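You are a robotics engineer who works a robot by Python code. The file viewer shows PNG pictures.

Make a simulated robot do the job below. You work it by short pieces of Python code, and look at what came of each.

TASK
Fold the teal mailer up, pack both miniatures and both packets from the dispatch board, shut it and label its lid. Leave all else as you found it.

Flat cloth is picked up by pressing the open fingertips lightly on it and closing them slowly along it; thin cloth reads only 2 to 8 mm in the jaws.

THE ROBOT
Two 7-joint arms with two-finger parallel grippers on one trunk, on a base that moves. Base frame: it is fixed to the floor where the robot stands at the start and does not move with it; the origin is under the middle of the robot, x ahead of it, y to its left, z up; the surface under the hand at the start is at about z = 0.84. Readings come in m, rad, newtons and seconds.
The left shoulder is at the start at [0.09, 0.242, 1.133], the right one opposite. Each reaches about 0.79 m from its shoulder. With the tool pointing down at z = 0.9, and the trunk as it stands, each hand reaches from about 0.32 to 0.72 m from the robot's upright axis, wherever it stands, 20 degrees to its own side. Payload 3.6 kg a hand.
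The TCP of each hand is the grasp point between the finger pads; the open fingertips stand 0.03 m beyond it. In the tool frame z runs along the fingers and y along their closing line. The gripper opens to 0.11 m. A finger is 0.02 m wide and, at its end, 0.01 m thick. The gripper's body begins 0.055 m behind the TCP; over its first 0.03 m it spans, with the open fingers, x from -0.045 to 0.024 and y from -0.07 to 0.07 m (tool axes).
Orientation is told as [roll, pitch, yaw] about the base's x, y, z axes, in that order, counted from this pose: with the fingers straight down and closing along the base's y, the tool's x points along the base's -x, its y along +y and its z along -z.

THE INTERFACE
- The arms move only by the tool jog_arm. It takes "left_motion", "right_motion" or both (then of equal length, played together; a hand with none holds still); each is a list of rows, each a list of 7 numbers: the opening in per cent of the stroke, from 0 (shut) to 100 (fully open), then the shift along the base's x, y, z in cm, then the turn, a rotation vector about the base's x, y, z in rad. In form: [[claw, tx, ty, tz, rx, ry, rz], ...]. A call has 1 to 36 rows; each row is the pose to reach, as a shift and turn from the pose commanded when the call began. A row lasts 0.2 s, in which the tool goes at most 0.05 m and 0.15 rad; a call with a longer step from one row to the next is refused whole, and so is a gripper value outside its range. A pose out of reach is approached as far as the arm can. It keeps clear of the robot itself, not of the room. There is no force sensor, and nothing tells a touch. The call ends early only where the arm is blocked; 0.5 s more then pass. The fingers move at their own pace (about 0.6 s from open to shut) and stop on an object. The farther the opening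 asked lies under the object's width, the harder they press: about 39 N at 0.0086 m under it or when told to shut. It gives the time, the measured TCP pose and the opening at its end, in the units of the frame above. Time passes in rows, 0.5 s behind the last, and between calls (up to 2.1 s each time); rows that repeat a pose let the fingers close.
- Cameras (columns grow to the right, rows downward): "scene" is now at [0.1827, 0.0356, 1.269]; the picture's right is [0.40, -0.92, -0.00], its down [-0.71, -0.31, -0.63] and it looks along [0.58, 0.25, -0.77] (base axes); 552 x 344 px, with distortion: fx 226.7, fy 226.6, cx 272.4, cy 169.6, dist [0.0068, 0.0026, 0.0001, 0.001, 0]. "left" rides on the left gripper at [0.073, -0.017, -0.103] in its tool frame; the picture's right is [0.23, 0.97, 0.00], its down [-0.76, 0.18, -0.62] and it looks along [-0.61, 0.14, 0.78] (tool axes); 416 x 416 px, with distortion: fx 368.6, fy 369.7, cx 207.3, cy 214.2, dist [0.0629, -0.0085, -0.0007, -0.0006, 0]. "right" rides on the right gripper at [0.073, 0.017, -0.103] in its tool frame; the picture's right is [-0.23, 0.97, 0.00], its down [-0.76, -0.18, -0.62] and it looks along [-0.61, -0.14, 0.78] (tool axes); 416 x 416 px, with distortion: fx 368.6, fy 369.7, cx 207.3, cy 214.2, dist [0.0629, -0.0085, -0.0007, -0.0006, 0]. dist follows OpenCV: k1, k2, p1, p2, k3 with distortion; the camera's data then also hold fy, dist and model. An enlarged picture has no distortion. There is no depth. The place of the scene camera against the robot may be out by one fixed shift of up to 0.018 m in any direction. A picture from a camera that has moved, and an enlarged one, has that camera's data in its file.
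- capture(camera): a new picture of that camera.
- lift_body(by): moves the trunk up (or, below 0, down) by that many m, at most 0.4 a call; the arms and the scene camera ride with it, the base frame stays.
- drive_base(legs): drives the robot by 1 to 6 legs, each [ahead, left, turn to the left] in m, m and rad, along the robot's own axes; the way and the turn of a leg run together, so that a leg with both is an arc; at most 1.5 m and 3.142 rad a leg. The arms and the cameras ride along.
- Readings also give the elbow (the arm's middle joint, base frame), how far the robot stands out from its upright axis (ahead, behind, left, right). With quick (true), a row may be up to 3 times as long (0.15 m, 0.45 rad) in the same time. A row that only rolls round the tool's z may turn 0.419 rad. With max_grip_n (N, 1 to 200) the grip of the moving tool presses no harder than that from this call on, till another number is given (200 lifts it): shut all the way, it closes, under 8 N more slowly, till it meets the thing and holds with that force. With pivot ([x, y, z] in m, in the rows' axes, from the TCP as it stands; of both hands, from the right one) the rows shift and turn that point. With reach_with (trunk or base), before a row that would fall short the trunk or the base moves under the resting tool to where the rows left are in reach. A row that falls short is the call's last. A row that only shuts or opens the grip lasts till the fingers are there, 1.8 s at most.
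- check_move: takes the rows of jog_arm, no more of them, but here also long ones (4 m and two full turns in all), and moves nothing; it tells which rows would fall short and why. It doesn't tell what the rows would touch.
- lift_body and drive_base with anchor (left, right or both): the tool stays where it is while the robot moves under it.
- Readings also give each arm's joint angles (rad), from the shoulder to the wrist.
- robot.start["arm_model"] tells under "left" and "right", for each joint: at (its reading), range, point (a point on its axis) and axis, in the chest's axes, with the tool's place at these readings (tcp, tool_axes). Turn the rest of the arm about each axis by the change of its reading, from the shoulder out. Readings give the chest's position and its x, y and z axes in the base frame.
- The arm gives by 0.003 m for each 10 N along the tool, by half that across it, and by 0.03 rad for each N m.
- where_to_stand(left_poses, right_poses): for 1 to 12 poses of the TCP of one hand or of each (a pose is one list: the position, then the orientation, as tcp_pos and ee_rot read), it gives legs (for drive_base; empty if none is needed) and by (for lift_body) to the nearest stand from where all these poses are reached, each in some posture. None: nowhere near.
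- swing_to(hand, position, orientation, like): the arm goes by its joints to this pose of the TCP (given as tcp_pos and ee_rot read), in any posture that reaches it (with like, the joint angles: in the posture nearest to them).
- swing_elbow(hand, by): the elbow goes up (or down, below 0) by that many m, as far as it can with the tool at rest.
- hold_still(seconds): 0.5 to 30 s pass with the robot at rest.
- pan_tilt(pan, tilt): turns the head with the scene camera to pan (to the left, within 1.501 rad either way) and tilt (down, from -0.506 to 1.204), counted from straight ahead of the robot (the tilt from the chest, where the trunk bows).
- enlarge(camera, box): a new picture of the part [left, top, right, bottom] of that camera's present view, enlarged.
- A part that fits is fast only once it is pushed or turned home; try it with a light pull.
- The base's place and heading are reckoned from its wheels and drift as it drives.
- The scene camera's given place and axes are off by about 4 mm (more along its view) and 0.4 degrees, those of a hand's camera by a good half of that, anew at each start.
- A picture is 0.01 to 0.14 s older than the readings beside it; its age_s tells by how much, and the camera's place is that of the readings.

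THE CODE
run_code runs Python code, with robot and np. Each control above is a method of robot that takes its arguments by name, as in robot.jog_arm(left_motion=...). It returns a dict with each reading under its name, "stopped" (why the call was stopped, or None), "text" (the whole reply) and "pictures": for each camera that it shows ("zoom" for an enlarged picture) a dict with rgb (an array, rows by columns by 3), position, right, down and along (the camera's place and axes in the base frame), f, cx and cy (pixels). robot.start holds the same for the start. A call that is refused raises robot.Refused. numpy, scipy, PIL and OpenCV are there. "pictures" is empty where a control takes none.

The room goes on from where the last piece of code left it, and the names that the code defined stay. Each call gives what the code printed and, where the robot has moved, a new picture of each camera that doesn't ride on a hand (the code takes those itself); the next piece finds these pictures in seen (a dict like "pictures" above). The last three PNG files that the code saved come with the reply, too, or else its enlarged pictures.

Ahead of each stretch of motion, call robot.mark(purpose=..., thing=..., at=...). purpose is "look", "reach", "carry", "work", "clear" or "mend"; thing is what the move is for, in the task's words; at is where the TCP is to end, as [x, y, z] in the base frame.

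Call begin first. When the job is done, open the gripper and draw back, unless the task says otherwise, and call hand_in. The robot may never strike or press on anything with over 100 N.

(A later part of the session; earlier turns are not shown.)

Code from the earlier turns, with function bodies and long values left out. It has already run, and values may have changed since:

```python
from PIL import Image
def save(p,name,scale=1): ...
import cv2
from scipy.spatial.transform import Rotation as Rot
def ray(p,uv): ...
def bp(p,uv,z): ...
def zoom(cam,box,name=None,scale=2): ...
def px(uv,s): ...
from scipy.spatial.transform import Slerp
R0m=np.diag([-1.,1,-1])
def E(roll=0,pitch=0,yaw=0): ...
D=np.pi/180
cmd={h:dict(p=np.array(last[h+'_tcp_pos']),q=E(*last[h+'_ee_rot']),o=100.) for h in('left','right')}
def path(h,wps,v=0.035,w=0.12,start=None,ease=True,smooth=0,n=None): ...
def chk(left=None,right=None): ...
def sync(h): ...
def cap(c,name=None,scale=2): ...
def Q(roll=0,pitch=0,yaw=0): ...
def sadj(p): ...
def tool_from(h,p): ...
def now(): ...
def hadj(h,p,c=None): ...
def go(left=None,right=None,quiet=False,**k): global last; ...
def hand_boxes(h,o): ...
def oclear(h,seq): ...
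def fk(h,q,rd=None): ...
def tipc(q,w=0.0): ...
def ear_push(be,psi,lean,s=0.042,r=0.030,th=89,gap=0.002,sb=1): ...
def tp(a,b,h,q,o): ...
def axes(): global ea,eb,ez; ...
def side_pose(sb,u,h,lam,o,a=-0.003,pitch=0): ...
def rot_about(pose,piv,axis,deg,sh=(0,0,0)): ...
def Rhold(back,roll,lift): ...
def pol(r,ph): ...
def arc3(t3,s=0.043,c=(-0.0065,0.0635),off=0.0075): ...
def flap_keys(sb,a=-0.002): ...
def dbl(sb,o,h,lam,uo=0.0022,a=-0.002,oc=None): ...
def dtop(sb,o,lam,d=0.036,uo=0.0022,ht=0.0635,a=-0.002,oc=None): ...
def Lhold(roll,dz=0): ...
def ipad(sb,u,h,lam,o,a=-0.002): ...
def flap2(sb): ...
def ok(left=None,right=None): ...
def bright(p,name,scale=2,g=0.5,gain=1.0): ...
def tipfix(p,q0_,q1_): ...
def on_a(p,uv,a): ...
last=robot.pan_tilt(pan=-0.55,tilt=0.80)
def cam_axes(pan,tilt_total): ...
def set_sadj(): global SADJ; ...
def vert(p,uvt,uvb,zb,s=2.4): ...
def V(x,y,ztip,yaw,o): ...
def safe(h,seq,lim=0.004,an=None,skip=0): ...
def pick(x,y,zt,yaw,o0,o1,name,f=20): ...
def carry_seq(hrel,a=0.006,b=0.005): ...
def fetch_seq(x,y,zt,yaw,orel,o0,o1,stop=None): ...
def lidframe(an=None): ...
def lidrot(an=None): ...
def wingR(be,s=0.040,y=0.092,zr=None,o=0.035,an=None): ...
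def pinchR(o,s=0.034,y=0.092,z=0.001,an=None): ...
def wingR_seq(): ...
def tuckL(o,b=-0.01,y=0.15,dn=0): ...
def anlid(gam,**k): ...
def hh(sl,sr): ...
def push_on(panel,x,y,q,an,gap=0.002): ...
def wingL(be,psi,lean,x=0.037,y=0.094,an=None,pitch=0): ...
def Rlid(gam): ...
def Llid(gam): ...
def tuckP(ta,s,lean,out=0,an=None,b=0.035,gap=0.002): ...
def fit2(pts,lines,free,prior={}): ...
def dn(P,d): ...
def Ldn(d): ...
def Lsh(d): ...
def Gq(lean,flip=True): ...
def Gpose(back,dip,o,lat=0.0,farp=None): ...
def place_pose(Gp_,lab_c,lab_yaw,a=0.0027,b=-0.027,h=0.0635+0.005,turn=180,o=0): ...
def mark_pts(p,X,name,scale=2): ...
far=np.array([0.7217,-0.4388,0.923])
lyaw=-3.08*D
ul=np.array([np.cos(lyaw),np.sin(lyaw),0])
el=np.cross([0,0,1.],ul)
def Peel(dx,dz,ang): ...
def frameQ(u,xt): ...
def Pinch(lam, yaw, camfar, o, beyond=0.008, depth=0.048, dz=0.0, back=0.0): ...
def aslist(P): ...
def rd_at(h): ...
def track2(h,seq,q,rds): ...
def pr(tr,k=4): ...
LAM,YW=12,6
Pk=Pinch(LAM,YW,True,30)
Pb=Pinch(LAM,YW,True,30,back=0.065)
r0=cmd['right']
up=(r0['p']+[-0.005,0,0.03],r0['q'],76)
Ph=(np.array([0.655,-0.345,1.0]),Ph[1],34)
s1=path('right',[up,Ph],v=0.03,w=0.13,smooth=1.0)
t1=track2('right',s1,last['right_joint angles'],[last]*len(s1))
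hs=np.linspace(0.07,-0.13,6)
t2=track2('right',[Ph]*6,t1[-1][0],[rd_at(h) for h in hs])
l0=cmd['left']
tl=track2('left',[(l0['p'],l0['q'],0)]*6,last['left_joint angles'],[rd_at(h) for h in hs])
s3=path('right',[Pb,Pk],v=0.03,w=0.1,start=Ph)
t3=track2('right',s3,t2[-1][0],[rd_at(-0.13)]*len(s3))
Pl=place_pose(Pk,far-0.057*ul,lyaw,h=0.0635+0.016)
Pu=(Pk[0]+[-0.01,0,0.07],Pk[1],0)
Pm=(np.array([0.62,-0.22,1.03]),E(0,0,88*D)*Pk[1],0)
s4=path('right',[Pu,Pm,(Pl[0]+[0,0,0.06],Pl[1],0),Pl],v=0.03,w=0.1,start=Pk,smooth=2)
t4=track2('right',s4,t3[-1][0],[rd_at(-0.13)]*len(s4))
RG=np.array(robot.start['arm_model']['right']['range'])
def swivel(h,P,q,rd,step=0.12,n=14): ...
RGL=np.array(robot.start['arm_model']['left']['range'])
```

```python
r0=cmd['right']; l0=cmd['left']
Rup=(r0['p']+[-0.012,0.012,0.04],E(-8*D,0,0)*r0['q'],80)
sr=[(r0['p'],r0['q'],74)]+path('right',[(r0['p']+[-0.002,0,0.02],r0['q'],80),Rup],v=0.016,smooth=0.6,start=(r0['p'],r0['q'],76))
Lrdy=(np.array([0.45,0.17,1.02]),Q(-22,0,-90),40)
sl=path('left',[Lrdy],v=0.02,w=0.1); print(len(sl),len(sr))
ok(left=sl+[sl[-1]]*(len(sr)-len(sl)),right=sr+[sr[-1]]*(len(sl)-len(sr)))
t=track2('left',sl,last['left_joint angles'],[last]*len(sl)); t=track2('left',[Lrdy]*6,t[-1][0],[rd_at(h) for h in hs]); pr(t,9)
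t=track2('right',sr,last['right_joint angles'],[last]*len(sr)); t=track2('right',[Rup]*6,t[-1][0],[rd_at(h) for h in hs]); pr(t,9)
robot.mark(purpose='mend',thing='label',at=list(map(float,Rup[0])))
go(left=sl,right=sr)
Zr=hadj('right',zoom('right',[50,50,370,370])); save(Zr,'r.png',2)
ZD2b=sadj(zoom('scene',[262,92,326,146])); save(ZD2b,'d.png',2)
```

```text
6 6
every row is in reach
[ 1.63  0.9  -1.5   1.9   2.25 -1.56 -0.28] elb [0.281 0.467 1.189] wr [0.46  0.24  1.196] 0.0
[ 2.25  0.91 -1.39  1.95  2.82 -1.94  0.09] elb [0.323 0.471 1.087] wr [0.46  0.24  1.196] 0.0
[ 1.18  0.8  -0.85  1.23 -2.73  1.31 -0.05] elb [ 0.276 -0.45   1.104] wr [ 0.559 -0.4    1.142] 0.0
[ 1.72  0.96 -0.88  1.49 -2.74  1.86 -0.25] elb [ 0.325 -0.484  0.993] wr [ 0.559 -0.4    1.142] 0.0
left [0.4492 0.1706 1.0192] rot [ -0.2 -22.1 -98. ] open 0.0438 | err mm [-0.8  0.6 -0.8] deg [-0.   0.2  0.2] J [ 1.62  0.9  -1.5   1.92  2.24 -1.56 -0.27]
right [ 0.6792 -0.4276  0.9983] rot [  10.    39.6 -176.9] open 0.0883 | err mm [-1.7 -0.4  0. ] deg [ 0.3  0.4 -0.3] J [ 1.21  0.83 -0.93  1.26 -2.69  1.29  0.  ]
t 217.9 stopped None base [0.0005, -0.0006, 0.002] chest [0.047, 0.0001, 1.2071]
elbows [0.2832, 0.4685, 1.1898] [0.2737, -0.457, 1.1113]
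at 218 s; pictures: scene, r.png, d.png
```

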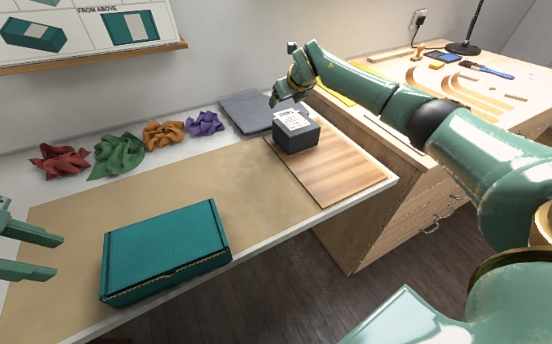

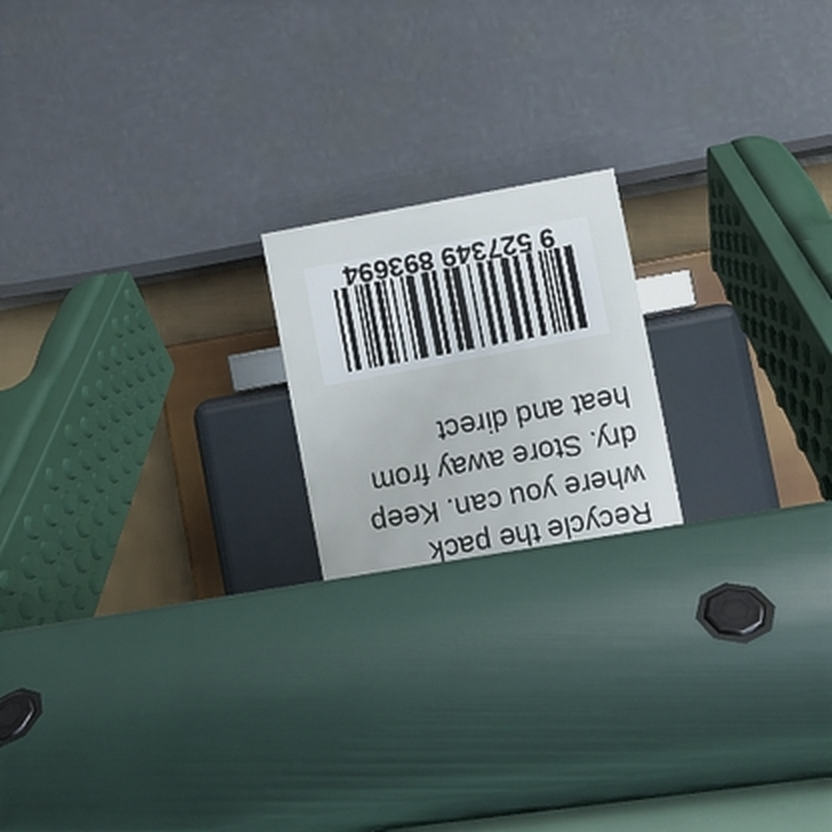

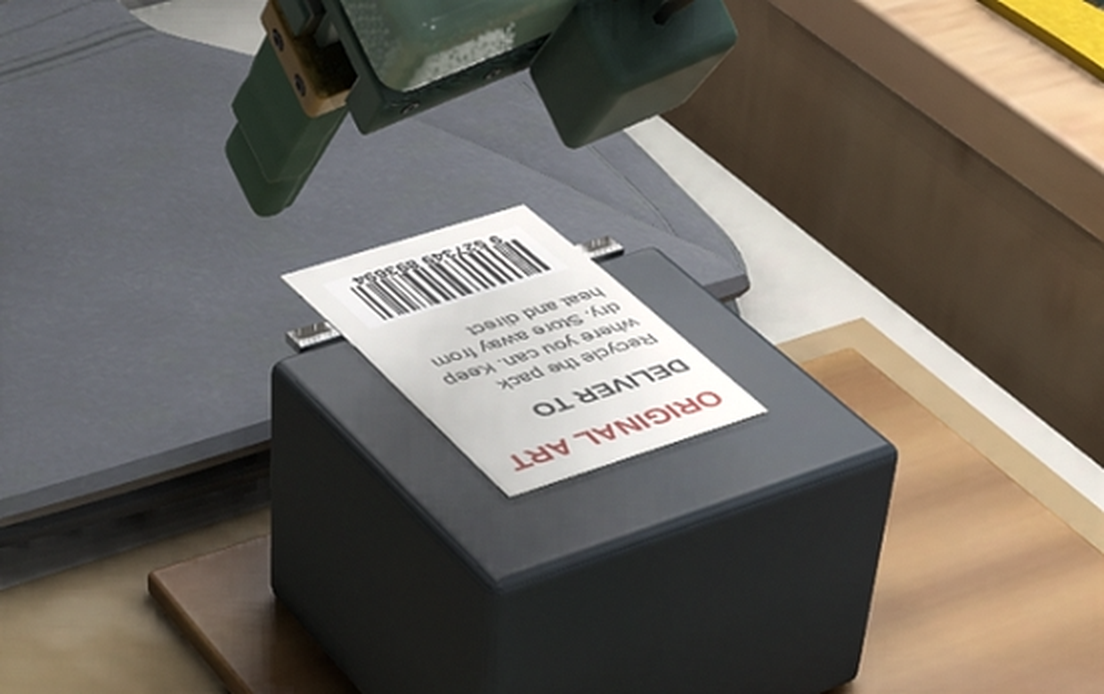

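```python
import glob,os
print(list(robot.start['pictures'].keys()))
save(robot.start['pictures']['scene'],'s0.png',2.4)
cands=[(k,np.round(v['position'],3).tolist(),np.round(v['along'],2).tolist(),round(v['f'])) for k,v in globals().items() if isinstance(v,dict) and 'rgb' in v and 'along' in v and v['along'][1]>0.35]
for c in cands: print(c)
print(len(glob.glob('*.png')),os.getcwd())
```

```text
['scene', 'right', 'left']
('ZR', [0.304, -0.161, 0.992], [0.78, 0.47, -0.42], 774)
18 /workdir/runs/start0
at 218 s; pictures: s0.png
```

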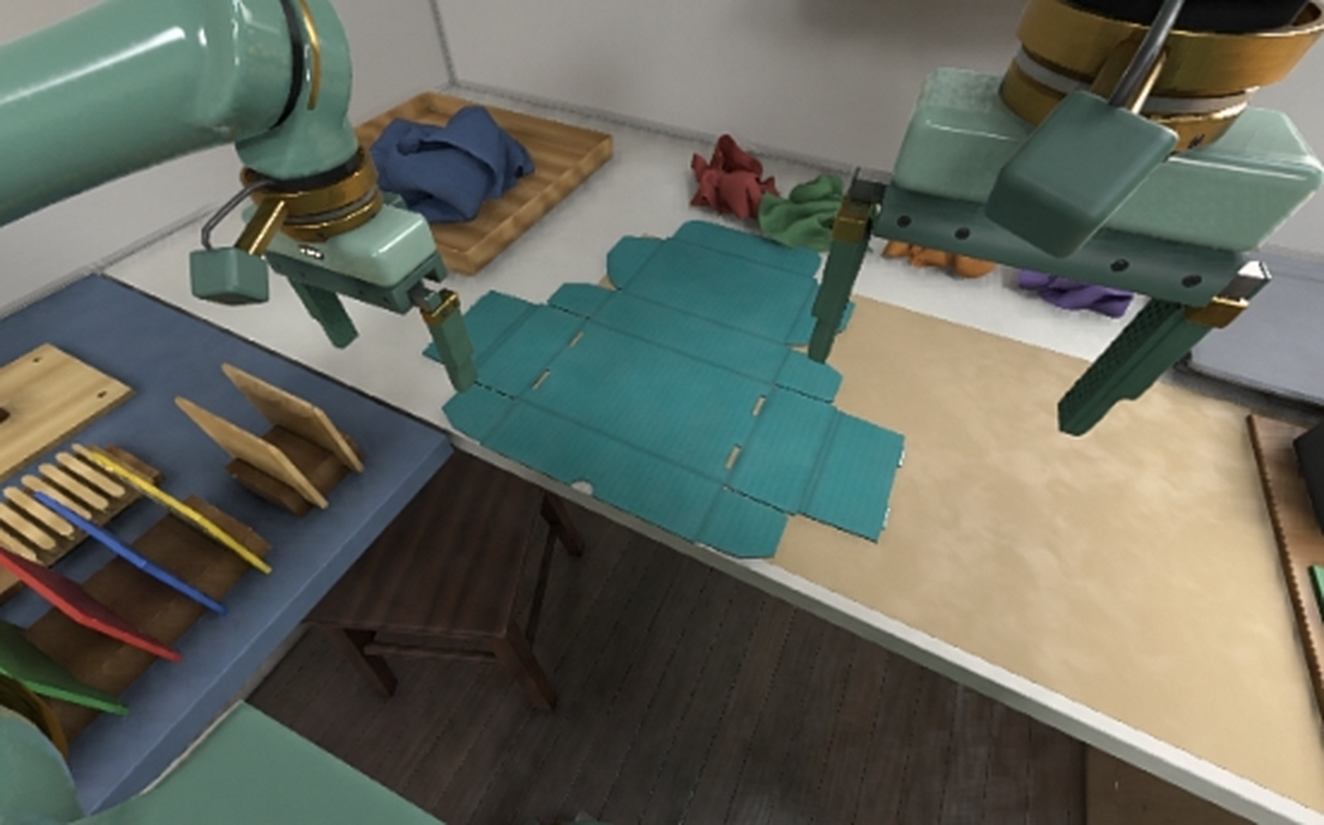

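```python
S0=robot.start['pictures']['scene']
crop=S0['rgb'][140:344,0:200]; im=cv2.resize(crop,None,fx=5,fy=5,interpolation=cv2.INTER_CUBIC); Image.fromarray(np.clip(255*(im/255.)**0.7,0,255).astype(np.uint8)).save('s0.png')
for nm,u in dict(yel=(272,572),blu=(226,612),red=(182,658),grn=(128,712),st1=(326,507),st2=(362,470),edge=(450,436),edge2=(250,640)).items():
    print(nm,np.round(bp(S0,px(u,2.4),0.85)[0],3))
```

```text
yel [0.22  0.384 0.85 ]
blu [0.183 0.391 0.85 ]
red [0.148 0.391 0.85 ]
grn [0.11  0.394 0.85 ]
st1 [0.282 0.389 0.85 ]
st2 [0.324 0.387 0.85 ]
edge [0.387 0.338 0.85 ]
edge2 [0.176 0.357 0.85 ]
at 218 s; pictures: s0.png
```

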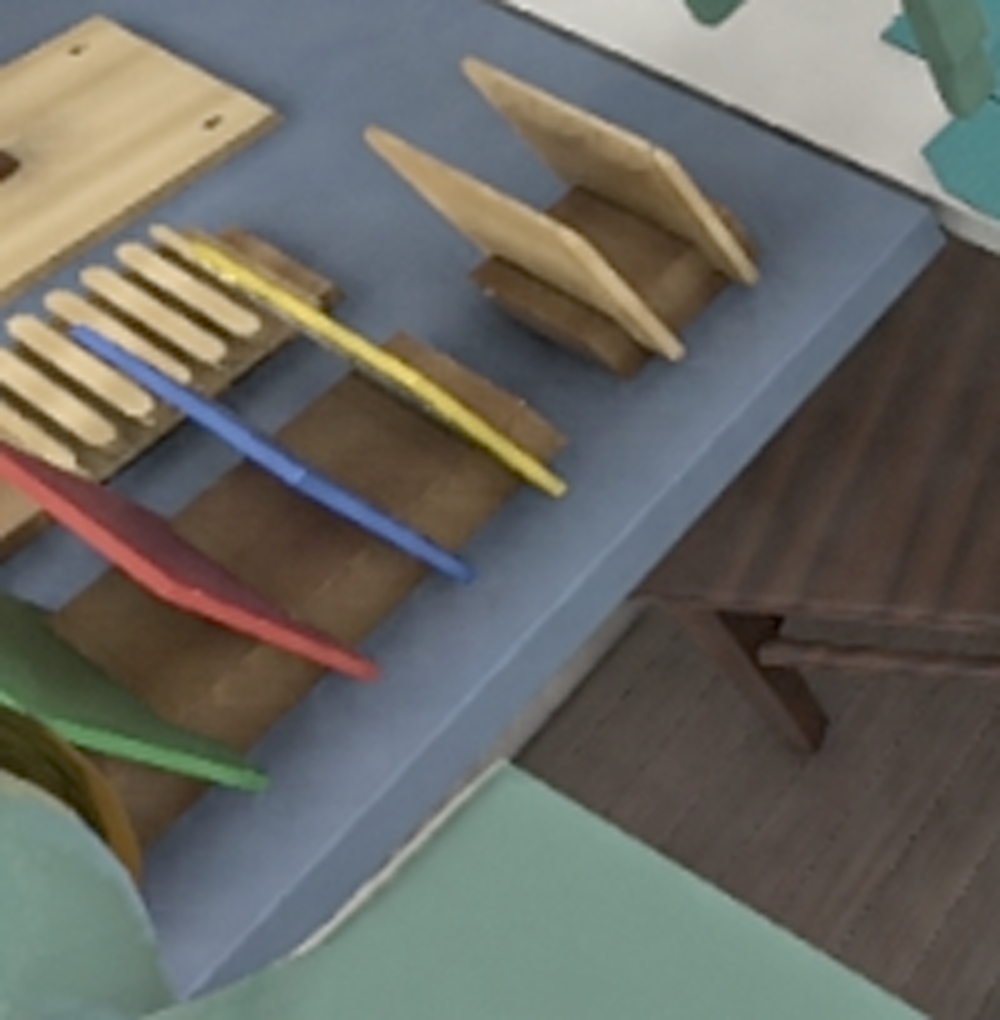

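```python
def cpx(u): return np.array([(u[0]+0.5)/5-0.5,(u[1]+0.5)/5-0.5+140])
tops={}
for nm,(b_,t_) in dict(yel=((562,492),(415,380)),blu=((470,577),(295,475)),red=((378,674),(185,598)),grn=((266,781),(65,735)),st1=((680,355),(565,235)),st2=((755,280),(660,155))).items():
    Pb_=bp(S0,cpx(b_),0.86)[0]; zz=np.linspace(0.86,1.1,241); d=[np.linalg.norm(bp(S0,cpx(t_),z)[0][:2]-Pb_[:2]) for z in zz]; z=zz[np.argmin(d)]; tops[nm]=np.r_[Pb_[:2],z]; print(nm,np.round(tops[nm],3),round(min(d),4))
def armgap(pts):
    seg=np.concatenate([np.linspace(pts[1],pts[3],30),np.linspace(pts[3],pts[5],30)]); out={}
    for k,t_ in tops.items():
        E_=np.linspace(t_,t_+[0,0.11,0],12); out[k]=round(float(np.linalg.norm(seg[:,None]-E_[None],axis=2).min()),3)
    return out
for hh_ in(-0.08,-0.11,-0.13):
    t=track2('left',[Lrdy]*6,last['left_joint angles'],[rd_at(h) for h in np.linspace(0.07,hh_,6)]); print(hh_,np.round(t[-1][0],2),np.round(t[-1][1][[1,3]],3).tolist(),armgap(t[-1][1]))
L2=(np.array([0.48,0.09,1.0]),Q(-15,0,-90),15); s=path('left',[L2]); t=track2('left',s,last['left_joint angles'],[last]*len(s)); t=track2('left',[L2]*6,t[-1][0],[rd_at(h) for h in hs]); print(np.round(t[-1][0],2),np.round(t[-1][1][[1,3]],3).tolist(),armgap(t[-1][1]))
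```

```text
yel [0.219 0.378 0.946] 0.0011
blu [0.183 0.382 0.946] 0.001
red [0.148 0.383 0.94 ] 0.0004
grn [0.112 0.386 0.93 ] 0.0013
st1 [0.28  0.381 0.945] 0.0003
st2 [0.32  0.379 0.944] 0.0005
-0.08 [ 2.09  0.94 -1.4   2.    2.67 -1.84  0.01] [[0.114, 0.241, 1.054], [0.315, 0.476, 1.111]] {'yel': 0.137, 'blu': 0.139, 'red': 0.151, 'grn': 0.171, 'st1': 0.15, 'st2': 0.162}
-0.11 [ 2.19  0.92 -1.39  1.97  2.76 -1.9   0.06] [[0.122, 0.241, 1.024], [0.32, 0.473, 1.096]] {'yel': 0.115, 'blu': 0.119, 'red': 0.132, 'grn': 0.154, 'st1': 0.129, 'st2': 0.143}
-0.13 [ 2.25  0.91 -1.38  1.95  2.82 -1.94  0.09] [[0.126, 0.241, 1.004], [0.323, 0.471, 1.087]] {'yel': 0.101, 'blu': 0.106, 'red': 0.12, 'grn': 0.144, 'st1': 0.114, 'st2': 0.131}
[ 2.25  0.61 -1.47  1.81  2.68 -1.9   0.17] [[0.126, 0.241, 1.004], [0.378, 0.396, 1.108]] {'yel': 0.125, 'blu': 0.131, 'red': 0.142, 'grn': 0.159, 'st1': 0.129, 'st2': 0.136}
at 218 s; pictures: none, as the robot has not moved
```

```python
robot.mark(purpose='reach',thing='label',at=list(map(float,cmd['right']['p'])))
r=robot.lift_body(by=-0.14,anchor='both'); last=r; print(r['text'])
print(armgap(fk('left',np.array(last['left_joint angles']))[1]), rd_at(-0.07))
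```

```text
time_s: 220.7
left_tcp_pos: [0.4493, 0.171, 1.0195]
left_ee_rot: [0.001, -0.384, -1.712]
left_opening: 0.0438
left_joint angles: [2.093, 0.951, -1.41, 2.032, 2.641, -1.812, 0.005]
left_elbow: [0.3149, 0.4799, 1.1188]
right_tcp_pos: [0.6807, -0.4267, 0.9988]
right_ee_rot: [0.177, 0.69, -3.088]
right_opening: 0.0883
right_joint angles: [1.592, 0.99, -0.923, 1.524, -2.683, 1.693, -0.112]
right_elbow: [0.3049, -0.4903, 1.0295]
trunk travel left (down, up): [-0.179, 0.584]
robot x, y, heading: [0.0005, -0.0006, 0.002]
stands out: [0.709, 0.273, 0.546, 0.563]
chest position: [0.0998, 0.0004, 1.0674]
chest axes: [[0.9614, 0.0, -0.2752], [0.0, 1.0, 0.0001], [0.2752, -0.0001, 0.9614]]
head pan, tilt: [-0.55, 0.799]
{'yel': 0.144, 'blu': 0.146, 'red': 0.158, 'grn': 0.178, 'st1': 0.156, 'st2': 0.167} {'chest position': [0.09290000000000001, 0, 1.0682], 'chest axes': [[0.966904757540457, 0.0, -0.25513759002865505], [0.0, 1.0, 0.0], [0.25513759002865505, 0.0, 0.966904757540457]]}
at 221 s; pictures: scene
```

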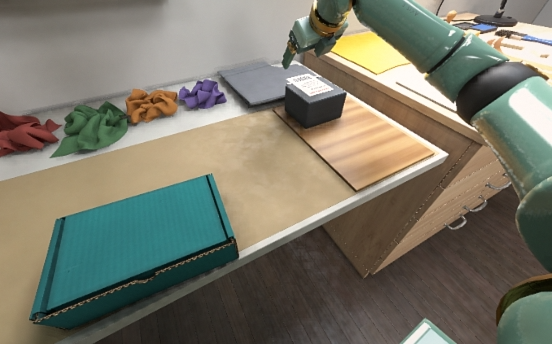

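```python
r=robot.lift_body(by=-0.05,anchor='both'); last=r; print(r['text'])
print(armgap(fk('left',np.array(last['left_joint angles']))[1]))
sync('left'); sync('right'); cmd['left']['o']=40; cmd['right']['o']=80
set_sadj(); now()
LAM,YW=12,5
Pk=Pinch(LAM,YW,True,28); Pb=Pinch(LAM,YW,True,28,back=0.062)
r0=cmd['right']
Ph=(np.array([0.685,-0.36,1.0]),Slerp([0,1],Rot.concatenate([r0['q'],Pb[1]]))(0.6),50)
s1=path('right',[Ph,Pb],v=0.025,w=0.11,smooth=1.5); print(len(s1))
chk(right=s1+[Pk]); print(oclear('right',s1))
print([oclear('right',[p])['dispenser'] for p in s1])
```

```text
time_s: 222.2
left_tcp_pos: [0.449, 0.1709, 1.0194]
left_ee_rot: [0.001, -0.384, -1.712]
left_opening: 0.0438
left_joint angles: [2.286, 0.942, -1.368, 2.021, 2.817, -1.92, 0.119]
left_elbow: [0.3345, 0.4768, 1.0852]
right_tcp_pos: [0.6807, -0.4269, 0.9989]
right_ee_rot: [0.177, 0.69, -3.09]
right_opening: 0.0883
right_joint angles: [1.78, 1.021, -0.925, 1.569, -2.686, 1.852, -0.187]
right_elbow: [0.3269, -0.4956, 1.0007]
trunk travel left (down, up): [-0.129, 0.634]
robot x, y, heading: [0.0005, -0.0006, 0.002]
stands out: [0.709, 0.273, 0.545, 0.569]
chest position: [0.1229, 0.0001, 1.0162]
chest axes: [[0.9401, 0.0, -0.3408], [0.0, 1.0, 0.0001], [0.3408, -0.0001, 0.9401]]
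head pan, tilt: [-0.55, 0.799]
{'yel': 0.104, 'blu': 0.112, 'red': 0.128, 'grn': 0.152, 'st1': 0.114, 'st2': 0.13}
left [0.4522 0.1703 1.0197] err mm [ 3.2 -0.6  0.3] deg [0.1 0.1 0.1]
right [ 0.6808 -0.4247  0.9997] err mm [0.1 2.2 0.8] deg [ 0.2 -0.1  0.1]
14
every row is in reach
{'dispenser': 0.0, 'stand': 0.559, 'tray': 0.548, 'zmin': 0.886}
[0.036, 0.032, 0.029, 0.026, 0.025, 0.024, 0.024, 0.022, 0.018, 0.011, 0.003, 0.0, 0.0, 0.0]
at 222 s; pictures: scene
```

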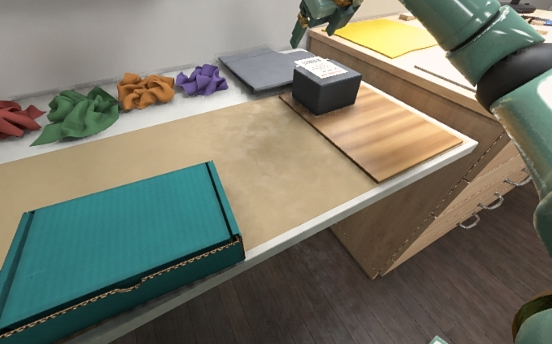

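```python
def dgap(pose,farp=None):
    f=far if farp is None else farp
    p,q,o=pose; Rt=q.as_matrix()@R0m; out={}
    parts={'body':((-0.142,-0.058,-0.08),(-0.033,0.058,0.0)),'bar':((-0.034,-0.0495,-0.004),(-0.0237,0.0495,0.0005)),'tab':((-0.024,-0.038,0),(0,0.038,0.001))}
    for bn,(lo,hi) in hand_boxes('right',o).items():
        g=np.array(np.meshgrid(*[np.linspace(a,b,9) for a,b in zip(lo,hi)])).reshape(3,-1).T@Rt.T+p-f
        g=np.stack([g@ul,g@el,g[:,2]],1)
        for k,(l,u) in parts.items():
            d=np.linalg.norm(np.maximum(np.maximum(np.array(l)-g,g-np.array(u)),0),axis=1).min()
            if d<out.get(k,(9,))[0]: out[k]=(round(float(d),4),bn)
    return out
Pb=(Pk[0]+0.062*el+np.array([0.0,0,0.003]),Pk[1],28)
Ph=(np.array([0.69,-0.345,0.995]),Slerp([0,1],Rot.concatenate([r0['q'],Pb[1]]))(0.62),48)
s1=path('right',[Ph,Pb],v=0.025,w=0.11,smooth=1.5); print(len(s1))
for p in s1[::2]+[Pb,Pk]: print(np.round(p[0],3),dgap(p))
print(oclear('right',s1+[Pk])['zmin']); ok(right=s1+[Pk])
```

```text
14
[ 0.681 -0.423  0.999] {'body': (0.0376, 'f-'), 'bar': (0.0382, 'f-'), 'tab': (0.0406, 'f-')}
[ 0.684 -0.402  0.998] {'body': (0.0313, 'f-'), 'bar': (0.0336, 'f-'), 'tab': (0.0386, 'f-')}
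[ 0.686 -0.381  0.997] {'body': (0.0302, 'f-'), 'bar': (0.0341, 'f-'), 'tab': (0.0415, 'f-')}
[ 0.688 -0.361  0.996] {'body': (0.0339, 'f-'), 'bar': (0.0393, 'f-'), 'tab': (0.0483, 'f-')}
[ 0.694 -0.349  0.986] {'body': (0.0298, 'f-'), 'bar': (0.0363, 'f-'), 'tab': (0.0462, 'f-')}
[ 0.705 -0.351  0.964] {'body': (0.0145, 'f-'), 'bar': (0.0192, 'f-'), 'tab': (0.0299, 'f-')}
[ 0.717 -0.356  0.939] {'body': (0.0168, 'f-'), 'bar': (0.0111, 'f-'), 'tab': (0.02, 'f-')}
[ 0.72  -0.357  0.933] {'body': (0.0186, 'f-'), 'bar': (0.013, 'f-'), 'tab': (0.0199, 'f-')}
[ 0.716 -0.419  0.93 ] {'body': (0.0123, 'F-'), 'bar': (0.004, 'F-'), 'tab': (0.0042, 'F-')}
0.873
every row is in reach
at 222 s; pictures: scene
```

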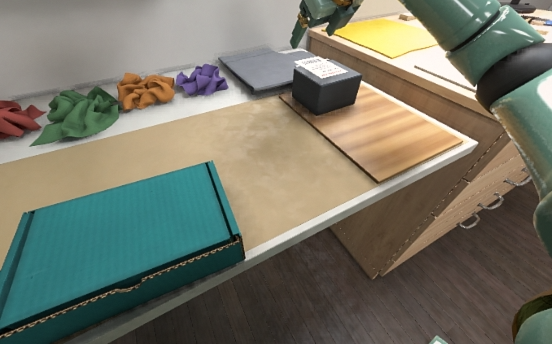

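```python
Ph=(np.array([0.702,-0.338,0.99]),Slerp([0,1],Rot.concatenate([r0['q'],Pb[1]]))(0.66),46)
s1=path('right',[Ph,Pb],v=0.025,w=0.10,smooth=1.5); print(len(s1))
print([min(v[0] for v in dgap(p).values()) for p in s1]); ok(right=s1+[Pk])
robot.mark(purpose='reach',thing='label',at=list(map(float,Pk[0])))
go(right=s1); now()
Rp=hadj('right',cap('right')); save(Rp,'r.png',2)
ZD=sadj(zoom('scene',[255,20,385,130])); save(ZD,'d.png',2)
```

```text
15
[0.0376, 0.0338, 0.0312, 0.0299, 0.0296, 0.0305, 0.0324, 0.0353, 0.0366, 0.0339, 0.0275, 0.0198, 0.0153, 0.0121, 0.013]
every row is in reach
left [0.4493 0.1709 1.0187] rot [ -0.1 -22.  -98.1] open 0.0438 | err mm [ 0.3  0.  -0.7] deg [ 0.   0.1 -0. ] J [ 2.3   0.94 -1.37  2.02  2.83 -1.92  0.13]
right [ 0.7185 -0.3591  0.9329] rot [  78.    -0.2 -177.7] open 0.0403 | err mm [-1.2 -1.9 -0.3] deg [0.  0.2 0.4] J [ 2.19  0.11 -2.54  0.83 -2.71  2.25 -0.32]
t 225.8 stopped None base [0.0005, -0.0006, 0.002] chest [0.1255, 0.0007, 1.0126]
elbows [0.335, 0.4746, 1.0833] [0.4477, -0.2574, 1.0656]
left [0.4524 0.1687 1.018 ] err mm [ 3.4 -2.2 -1.4] deg [0.1 0.1 0.1]
right [ 0.7199 -0.3567  0.93  ] err mm [ 0.1  0.4 -3.3] deg [0.1 0.1 0.6]
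at 226 s; pictures: scene, r.png, d.png
```

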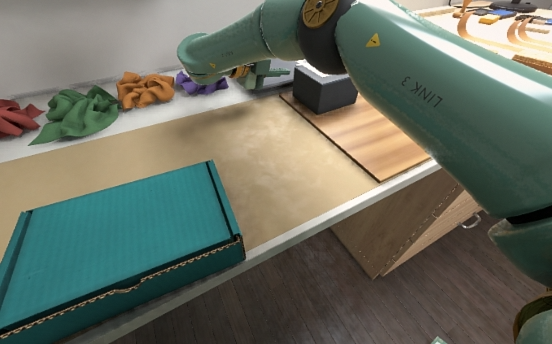

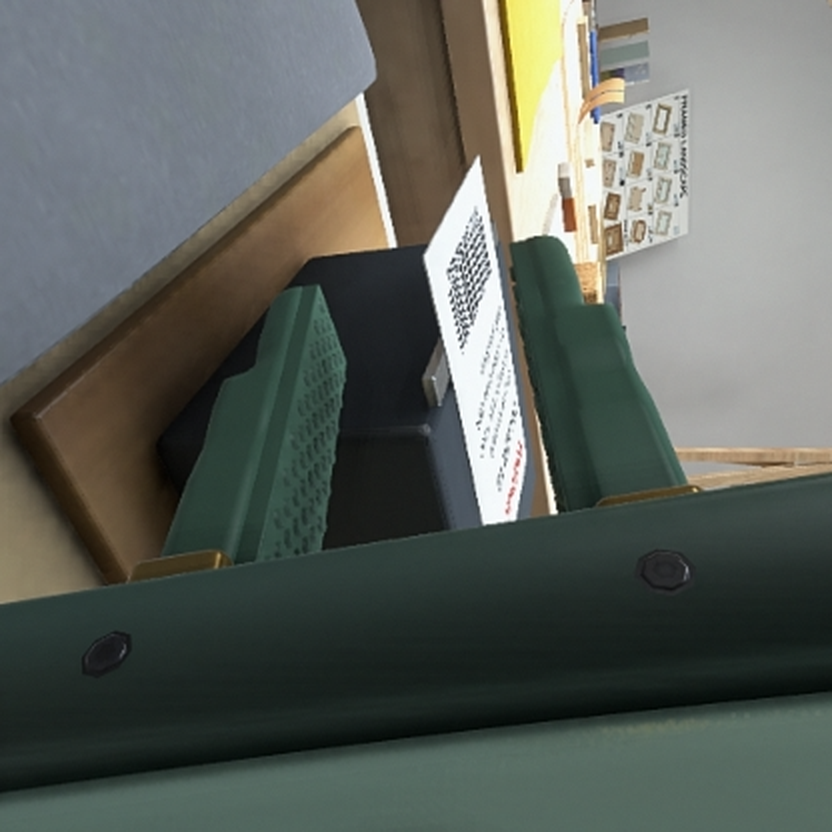

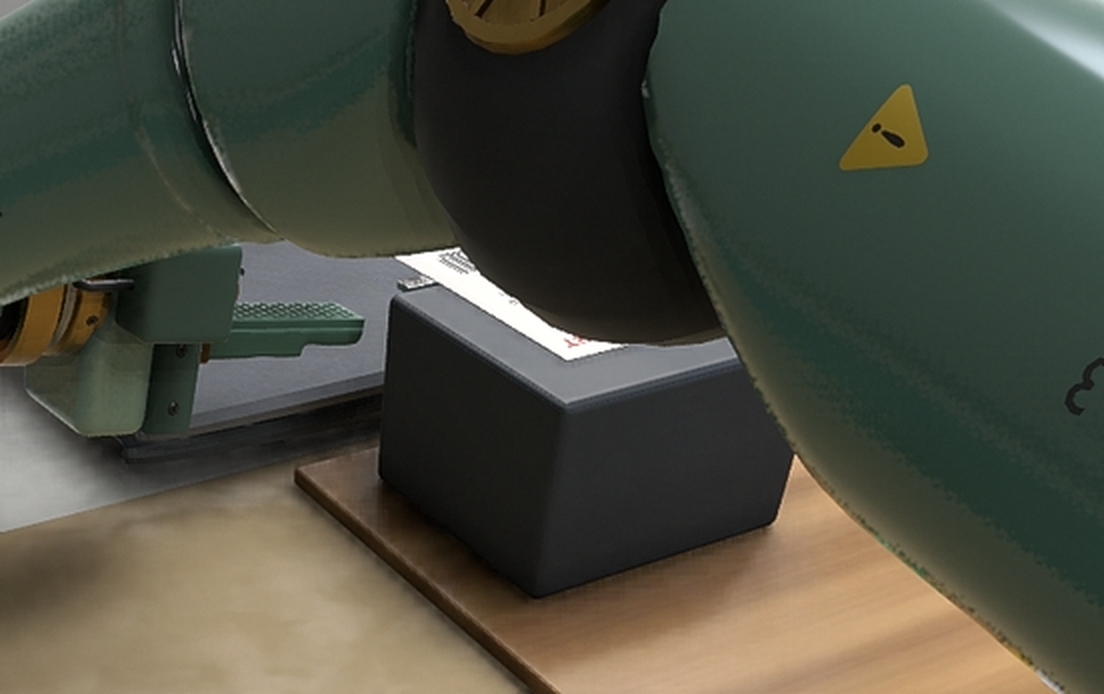

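```python
Zr=hadj('right',zoom('right',[110,50,340,280]))
LCm=np.array([far+0.038*el,far-0.038*el,far-0.114*ul-0.038*el,far-0.114*ul+0.038*el]); barm=np.array([far-0.0237*ul+0.049*el,far-0.031*ul+0.049*el])
pR,qR=tool_from('right',cap('right')); RtR=qR.as_matrix()@R0m
FT=np.array([pR+RtR@[x,s*0.0154,0.03] for x in(-0.01,0.01) for s in(-1,1)])
mark_pts(Zr,list(LCm)+list(barm)+list(FT),'r.png')
for u,k in(((424,256),0),((479,155),1)):
    d=ray(Rp,[px(u,2)])[0]; o_=Rp['position']; t=((LCm[k]-o_)@el)/(d@el); X=o_+t*d; print(k,np.round(X,4),'diff mm',np.round((X-LCm[k])*1000,1))
```

```text
0 [ 0.7234 -0.4008  0.9246] diff mm [-0.3  0.   1.6]
1 [ 0.7191 -0.4767  0.9243] diff mm [-0.5  0.   1.3]
at 226 s; pictures: r.png
```

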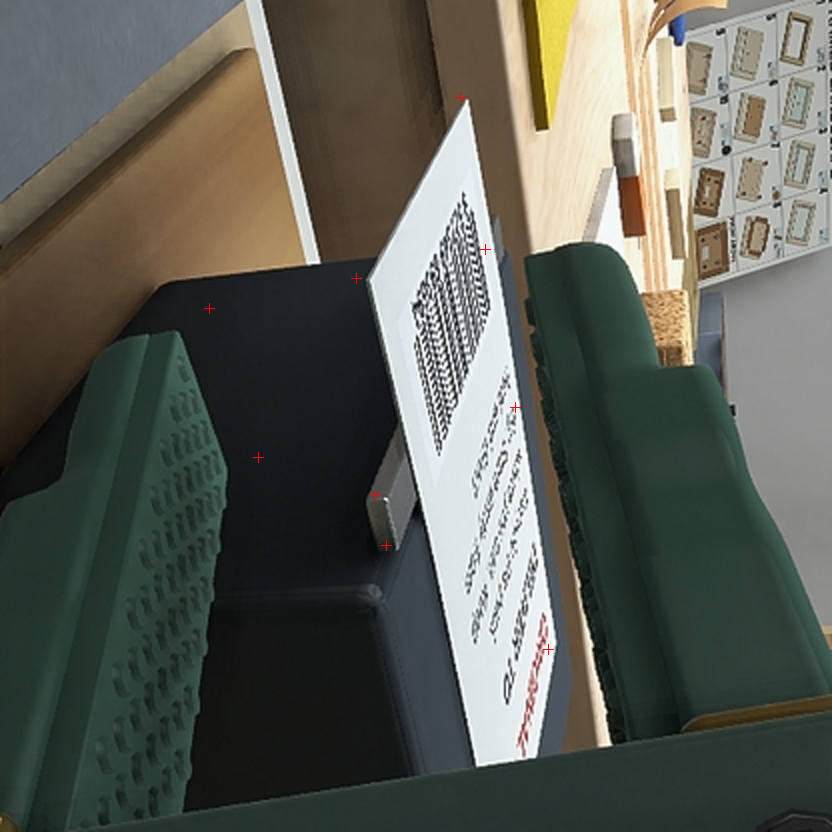

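```python
Pk=Pinch(LAM,YW,True,20,depth=0.036,dz=0.0045)
sr=path('right',[Pk],v=0.016); sr+= [(Pk[0],Pk[1],0)]
print(len(sr),dgap((Pk[0]-[0,0,0.003],Pk[1],20))); ok(right=sr)
go(right=sr,max_grip_n=25); now()
Zr=hadj('right',zoom('right',[110,50,340,280])); save(Zr,'r.png',2)
ZD=sadj(zoom('scene',[255,20,385,130])); save(ZD,'d.png',2)
```

```text
6 {'body': (0.0122, 'F-'), 'bar': (0.0037, 'F-'), 'tab': (0.0015, 'F-')}
every row is in reach
left [0.4498 0.1705 1.0193] rot [ -0.1 -22.  -98.1] open 0.0438 | err mm [ 0.8 -0.4 -0.1] deg [ 0.   0.1 -0. ] J [ 2.3   0.94 -1.37  2.02  2.83 -1.92  0.13]
right [ 0.7139 -0.4078  0.9344] rot [  78.1   -0.3 -177.9] open 0.0016 | err mm [-2.1 -0.7 -0.3] deg [-0.1  0.3  0.2] J [ 2.22  0.22 -2.54  0.9  -2.72  2.17 -0.28]
t 228.4 stopped None base [0.0005, -0.0006, 0.002] chest [0.1254, 0.0009, 1.0125]
elbows [0.335, 0.4746, 1.0833] [0.4438, -0.2924, 1.0744]
left [0.4522 0.1688 1.0181] err mm [ 3.2 -2.1 -1.3] deg [0.1 0.1 0.1]
right [ 0.7172 -0.4066  0.9317] err mm [ 1.3  0.4 -3. ] deg [0.  0.3 0.3]
at 228 s; pictures: scene, r.png, d.png
```

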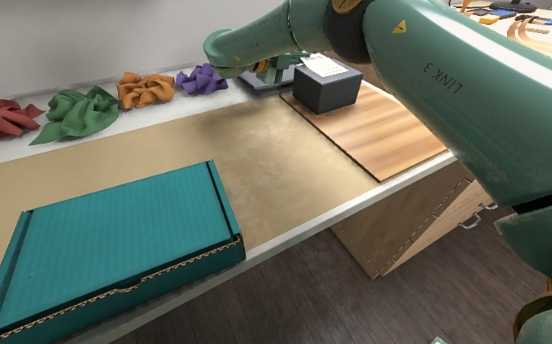

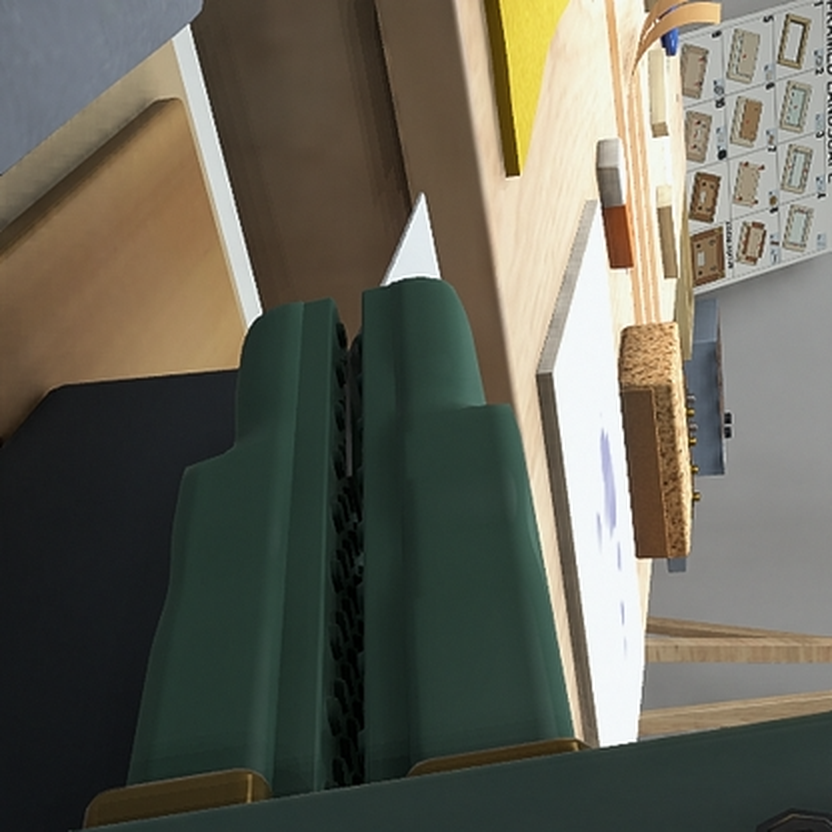

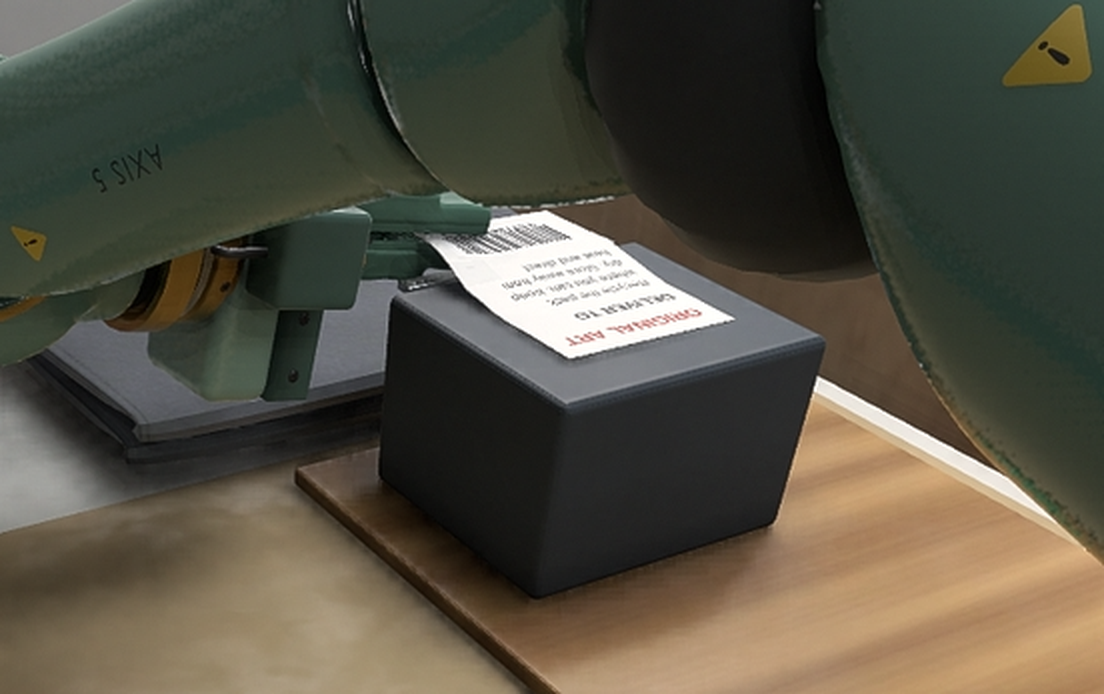

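```python
gp=Pk[0]+0.012*Pk[1].apply([0,0,-1.])
def Peel(dx,dz,ang): 
    P=rot_about(Pk,gp,el,-ang,sh=dx*ul+np.array([0,0,dz])); return (P[0],P[1],0)
sr=path('right',[Peel(-0.003,0.014,16),Peel(-0.009,0.032,30)],v=0.008,w=0.09); print(len(sr),[min(v[0] for k,v in dgap((p[0]-[0,0,0.003],p[1],1.5)).items() if k!='tab') for p in sr])
ok(right=sr+[Peel(-0.02,0.065,32),Peel(-0.025,0.11,20)])
robot.mark(purpose='work',thing='label',at=list(map(float,Peel(-0.025,0.11,20)[0])))
go(right=sr)
ZD=sadj(zoom('scene',[255,20,385,130])); save(ZD,'d.png',2)
Rp=hadj('right',cap('right')); save(Rp,'r.png',2)
```

```text
8 [0.0036, 0.0038, 0.0046, 0.0063, 0.009, 0.0129, 0.0175, 0.0196]
every row is in reach
left [0.4499 0.1703 1.0193] rot [ -0.1 -22.  -98.1] open 0.0438 | err mm [ 0.9 -0.6 -0.1] deg [ 0.   0.1 -0. ] J [ 2.3   0.94 -1.37  2.02  2.83 -1.92  0.13]
right [ 0.7053 -0.4075  0.9634] rot [  80.8   29.6 -177.2] open 0.0002 | err mm [-0.6 -1.  -2.5] deg [0.  0.3 0.2] J [ 2.33  0.29 -2.52  1.13 -2.88  2.23  0.25]
t 230.3 stopped None base [0.0005, -0.0006, 0.002] chest [0.1255, 0.0007, 1.0125]
elbows [0.335, 0.4746, 1.0833] [0.4342, -0.3152, 1.1042]
at 230 s; pictures: scene, d.png, r.png
```

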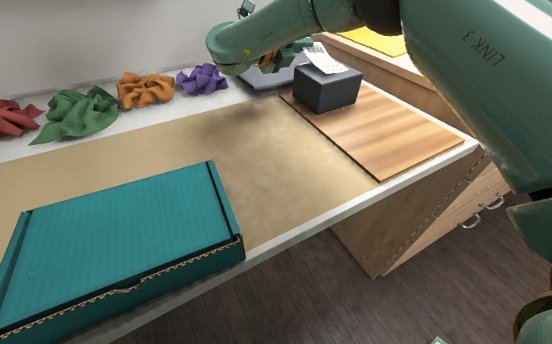

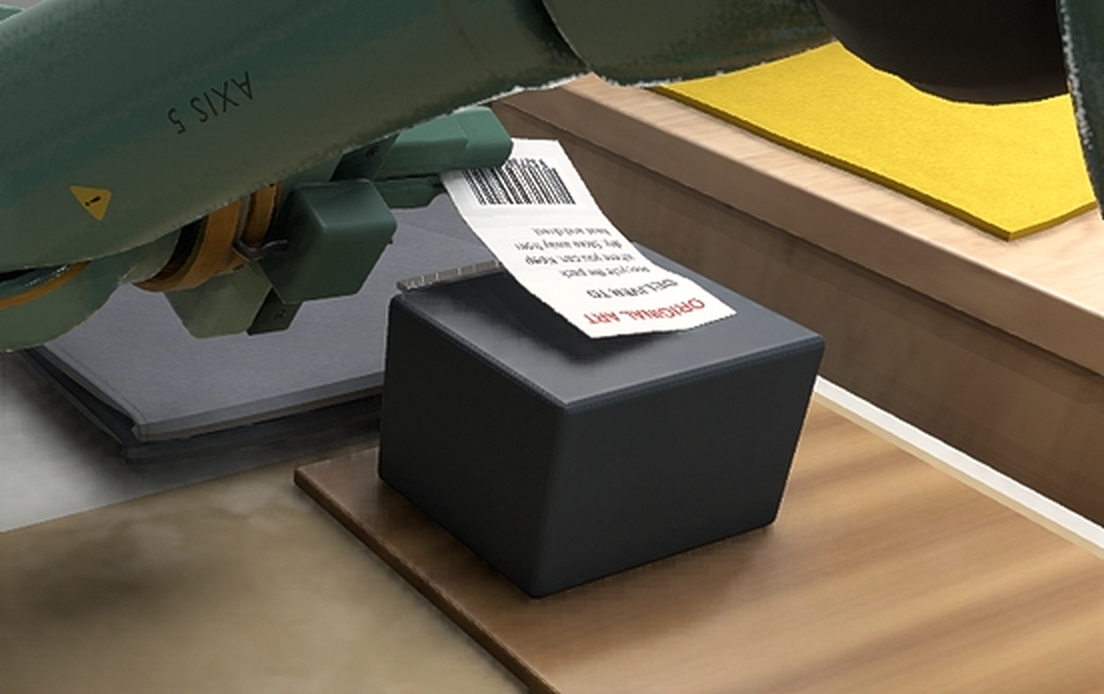

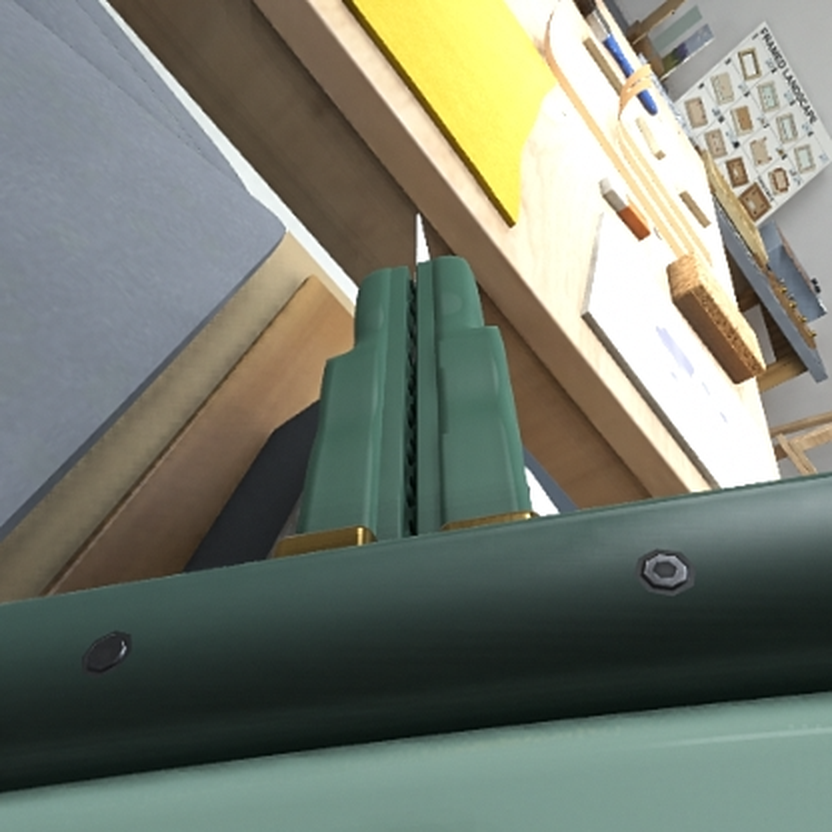

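```python
Pe=Peel(-0.03,0.092,12); Pe=(Pe[0]+[0,0.012,0],E(0,0,10*D)*Pe[1],0)
sr=path('right',[Peel(-0.016,0.056,28),Pe],v=0.012,w=0.09,smooth=0.8); print(len(sr))
ok(right=sr)
go(right=sr); now()
ZD=sadj(zoom('scene',[235,0,385,130])); save(ZD,'d.png',2)
Rp=hadj('right',cap('right')); save(Rp,'r.png',2)
Lp=hadj('left',cap('left')); save(Lp,'l.png',2)
```

```text
7
every row is in reach
left [0.4501 0.1702 1.0191] rot [ -0.1 -22.  -98.1] open 0.0438 | err mm [ 1.1 -0.7 -0.3] deg [ 0.   0.1 -0. ] J [ 2.3   0.94 -1.37  2.02  2.83 -1.92  0.13]
right [ 0.6847 -0.3944  1.0258] rot [  78.9   11.9 -167.8] open 0.0002 | err mm [-0.8 -1.  -0.7] deg [0.2 0.1 0.2] J [ 2.57  0.35 -2.54  1.39 -2.78  2.16 -0.04]
t 232.1 stopped None base [0.0005, -0.0006, 0.002] chest [0.1257, 0.0006, 1.0125]
elbows [0.3326, 0.4761, 1.0845] [0.3944, -0.3304, 1.1655]
left [0.4524 0.1685 1.0179] err mm [ 3.4 -2.4 -1.5] deg [0.1 0.2 0.1]
right [ 0.6856 -0.3933  1.0252] err mm [ 0.1  0.1 -1.2] deg [0.1 0.  0.2]
at 232 s; pictures: scene, d.png, r.png, l.png
```

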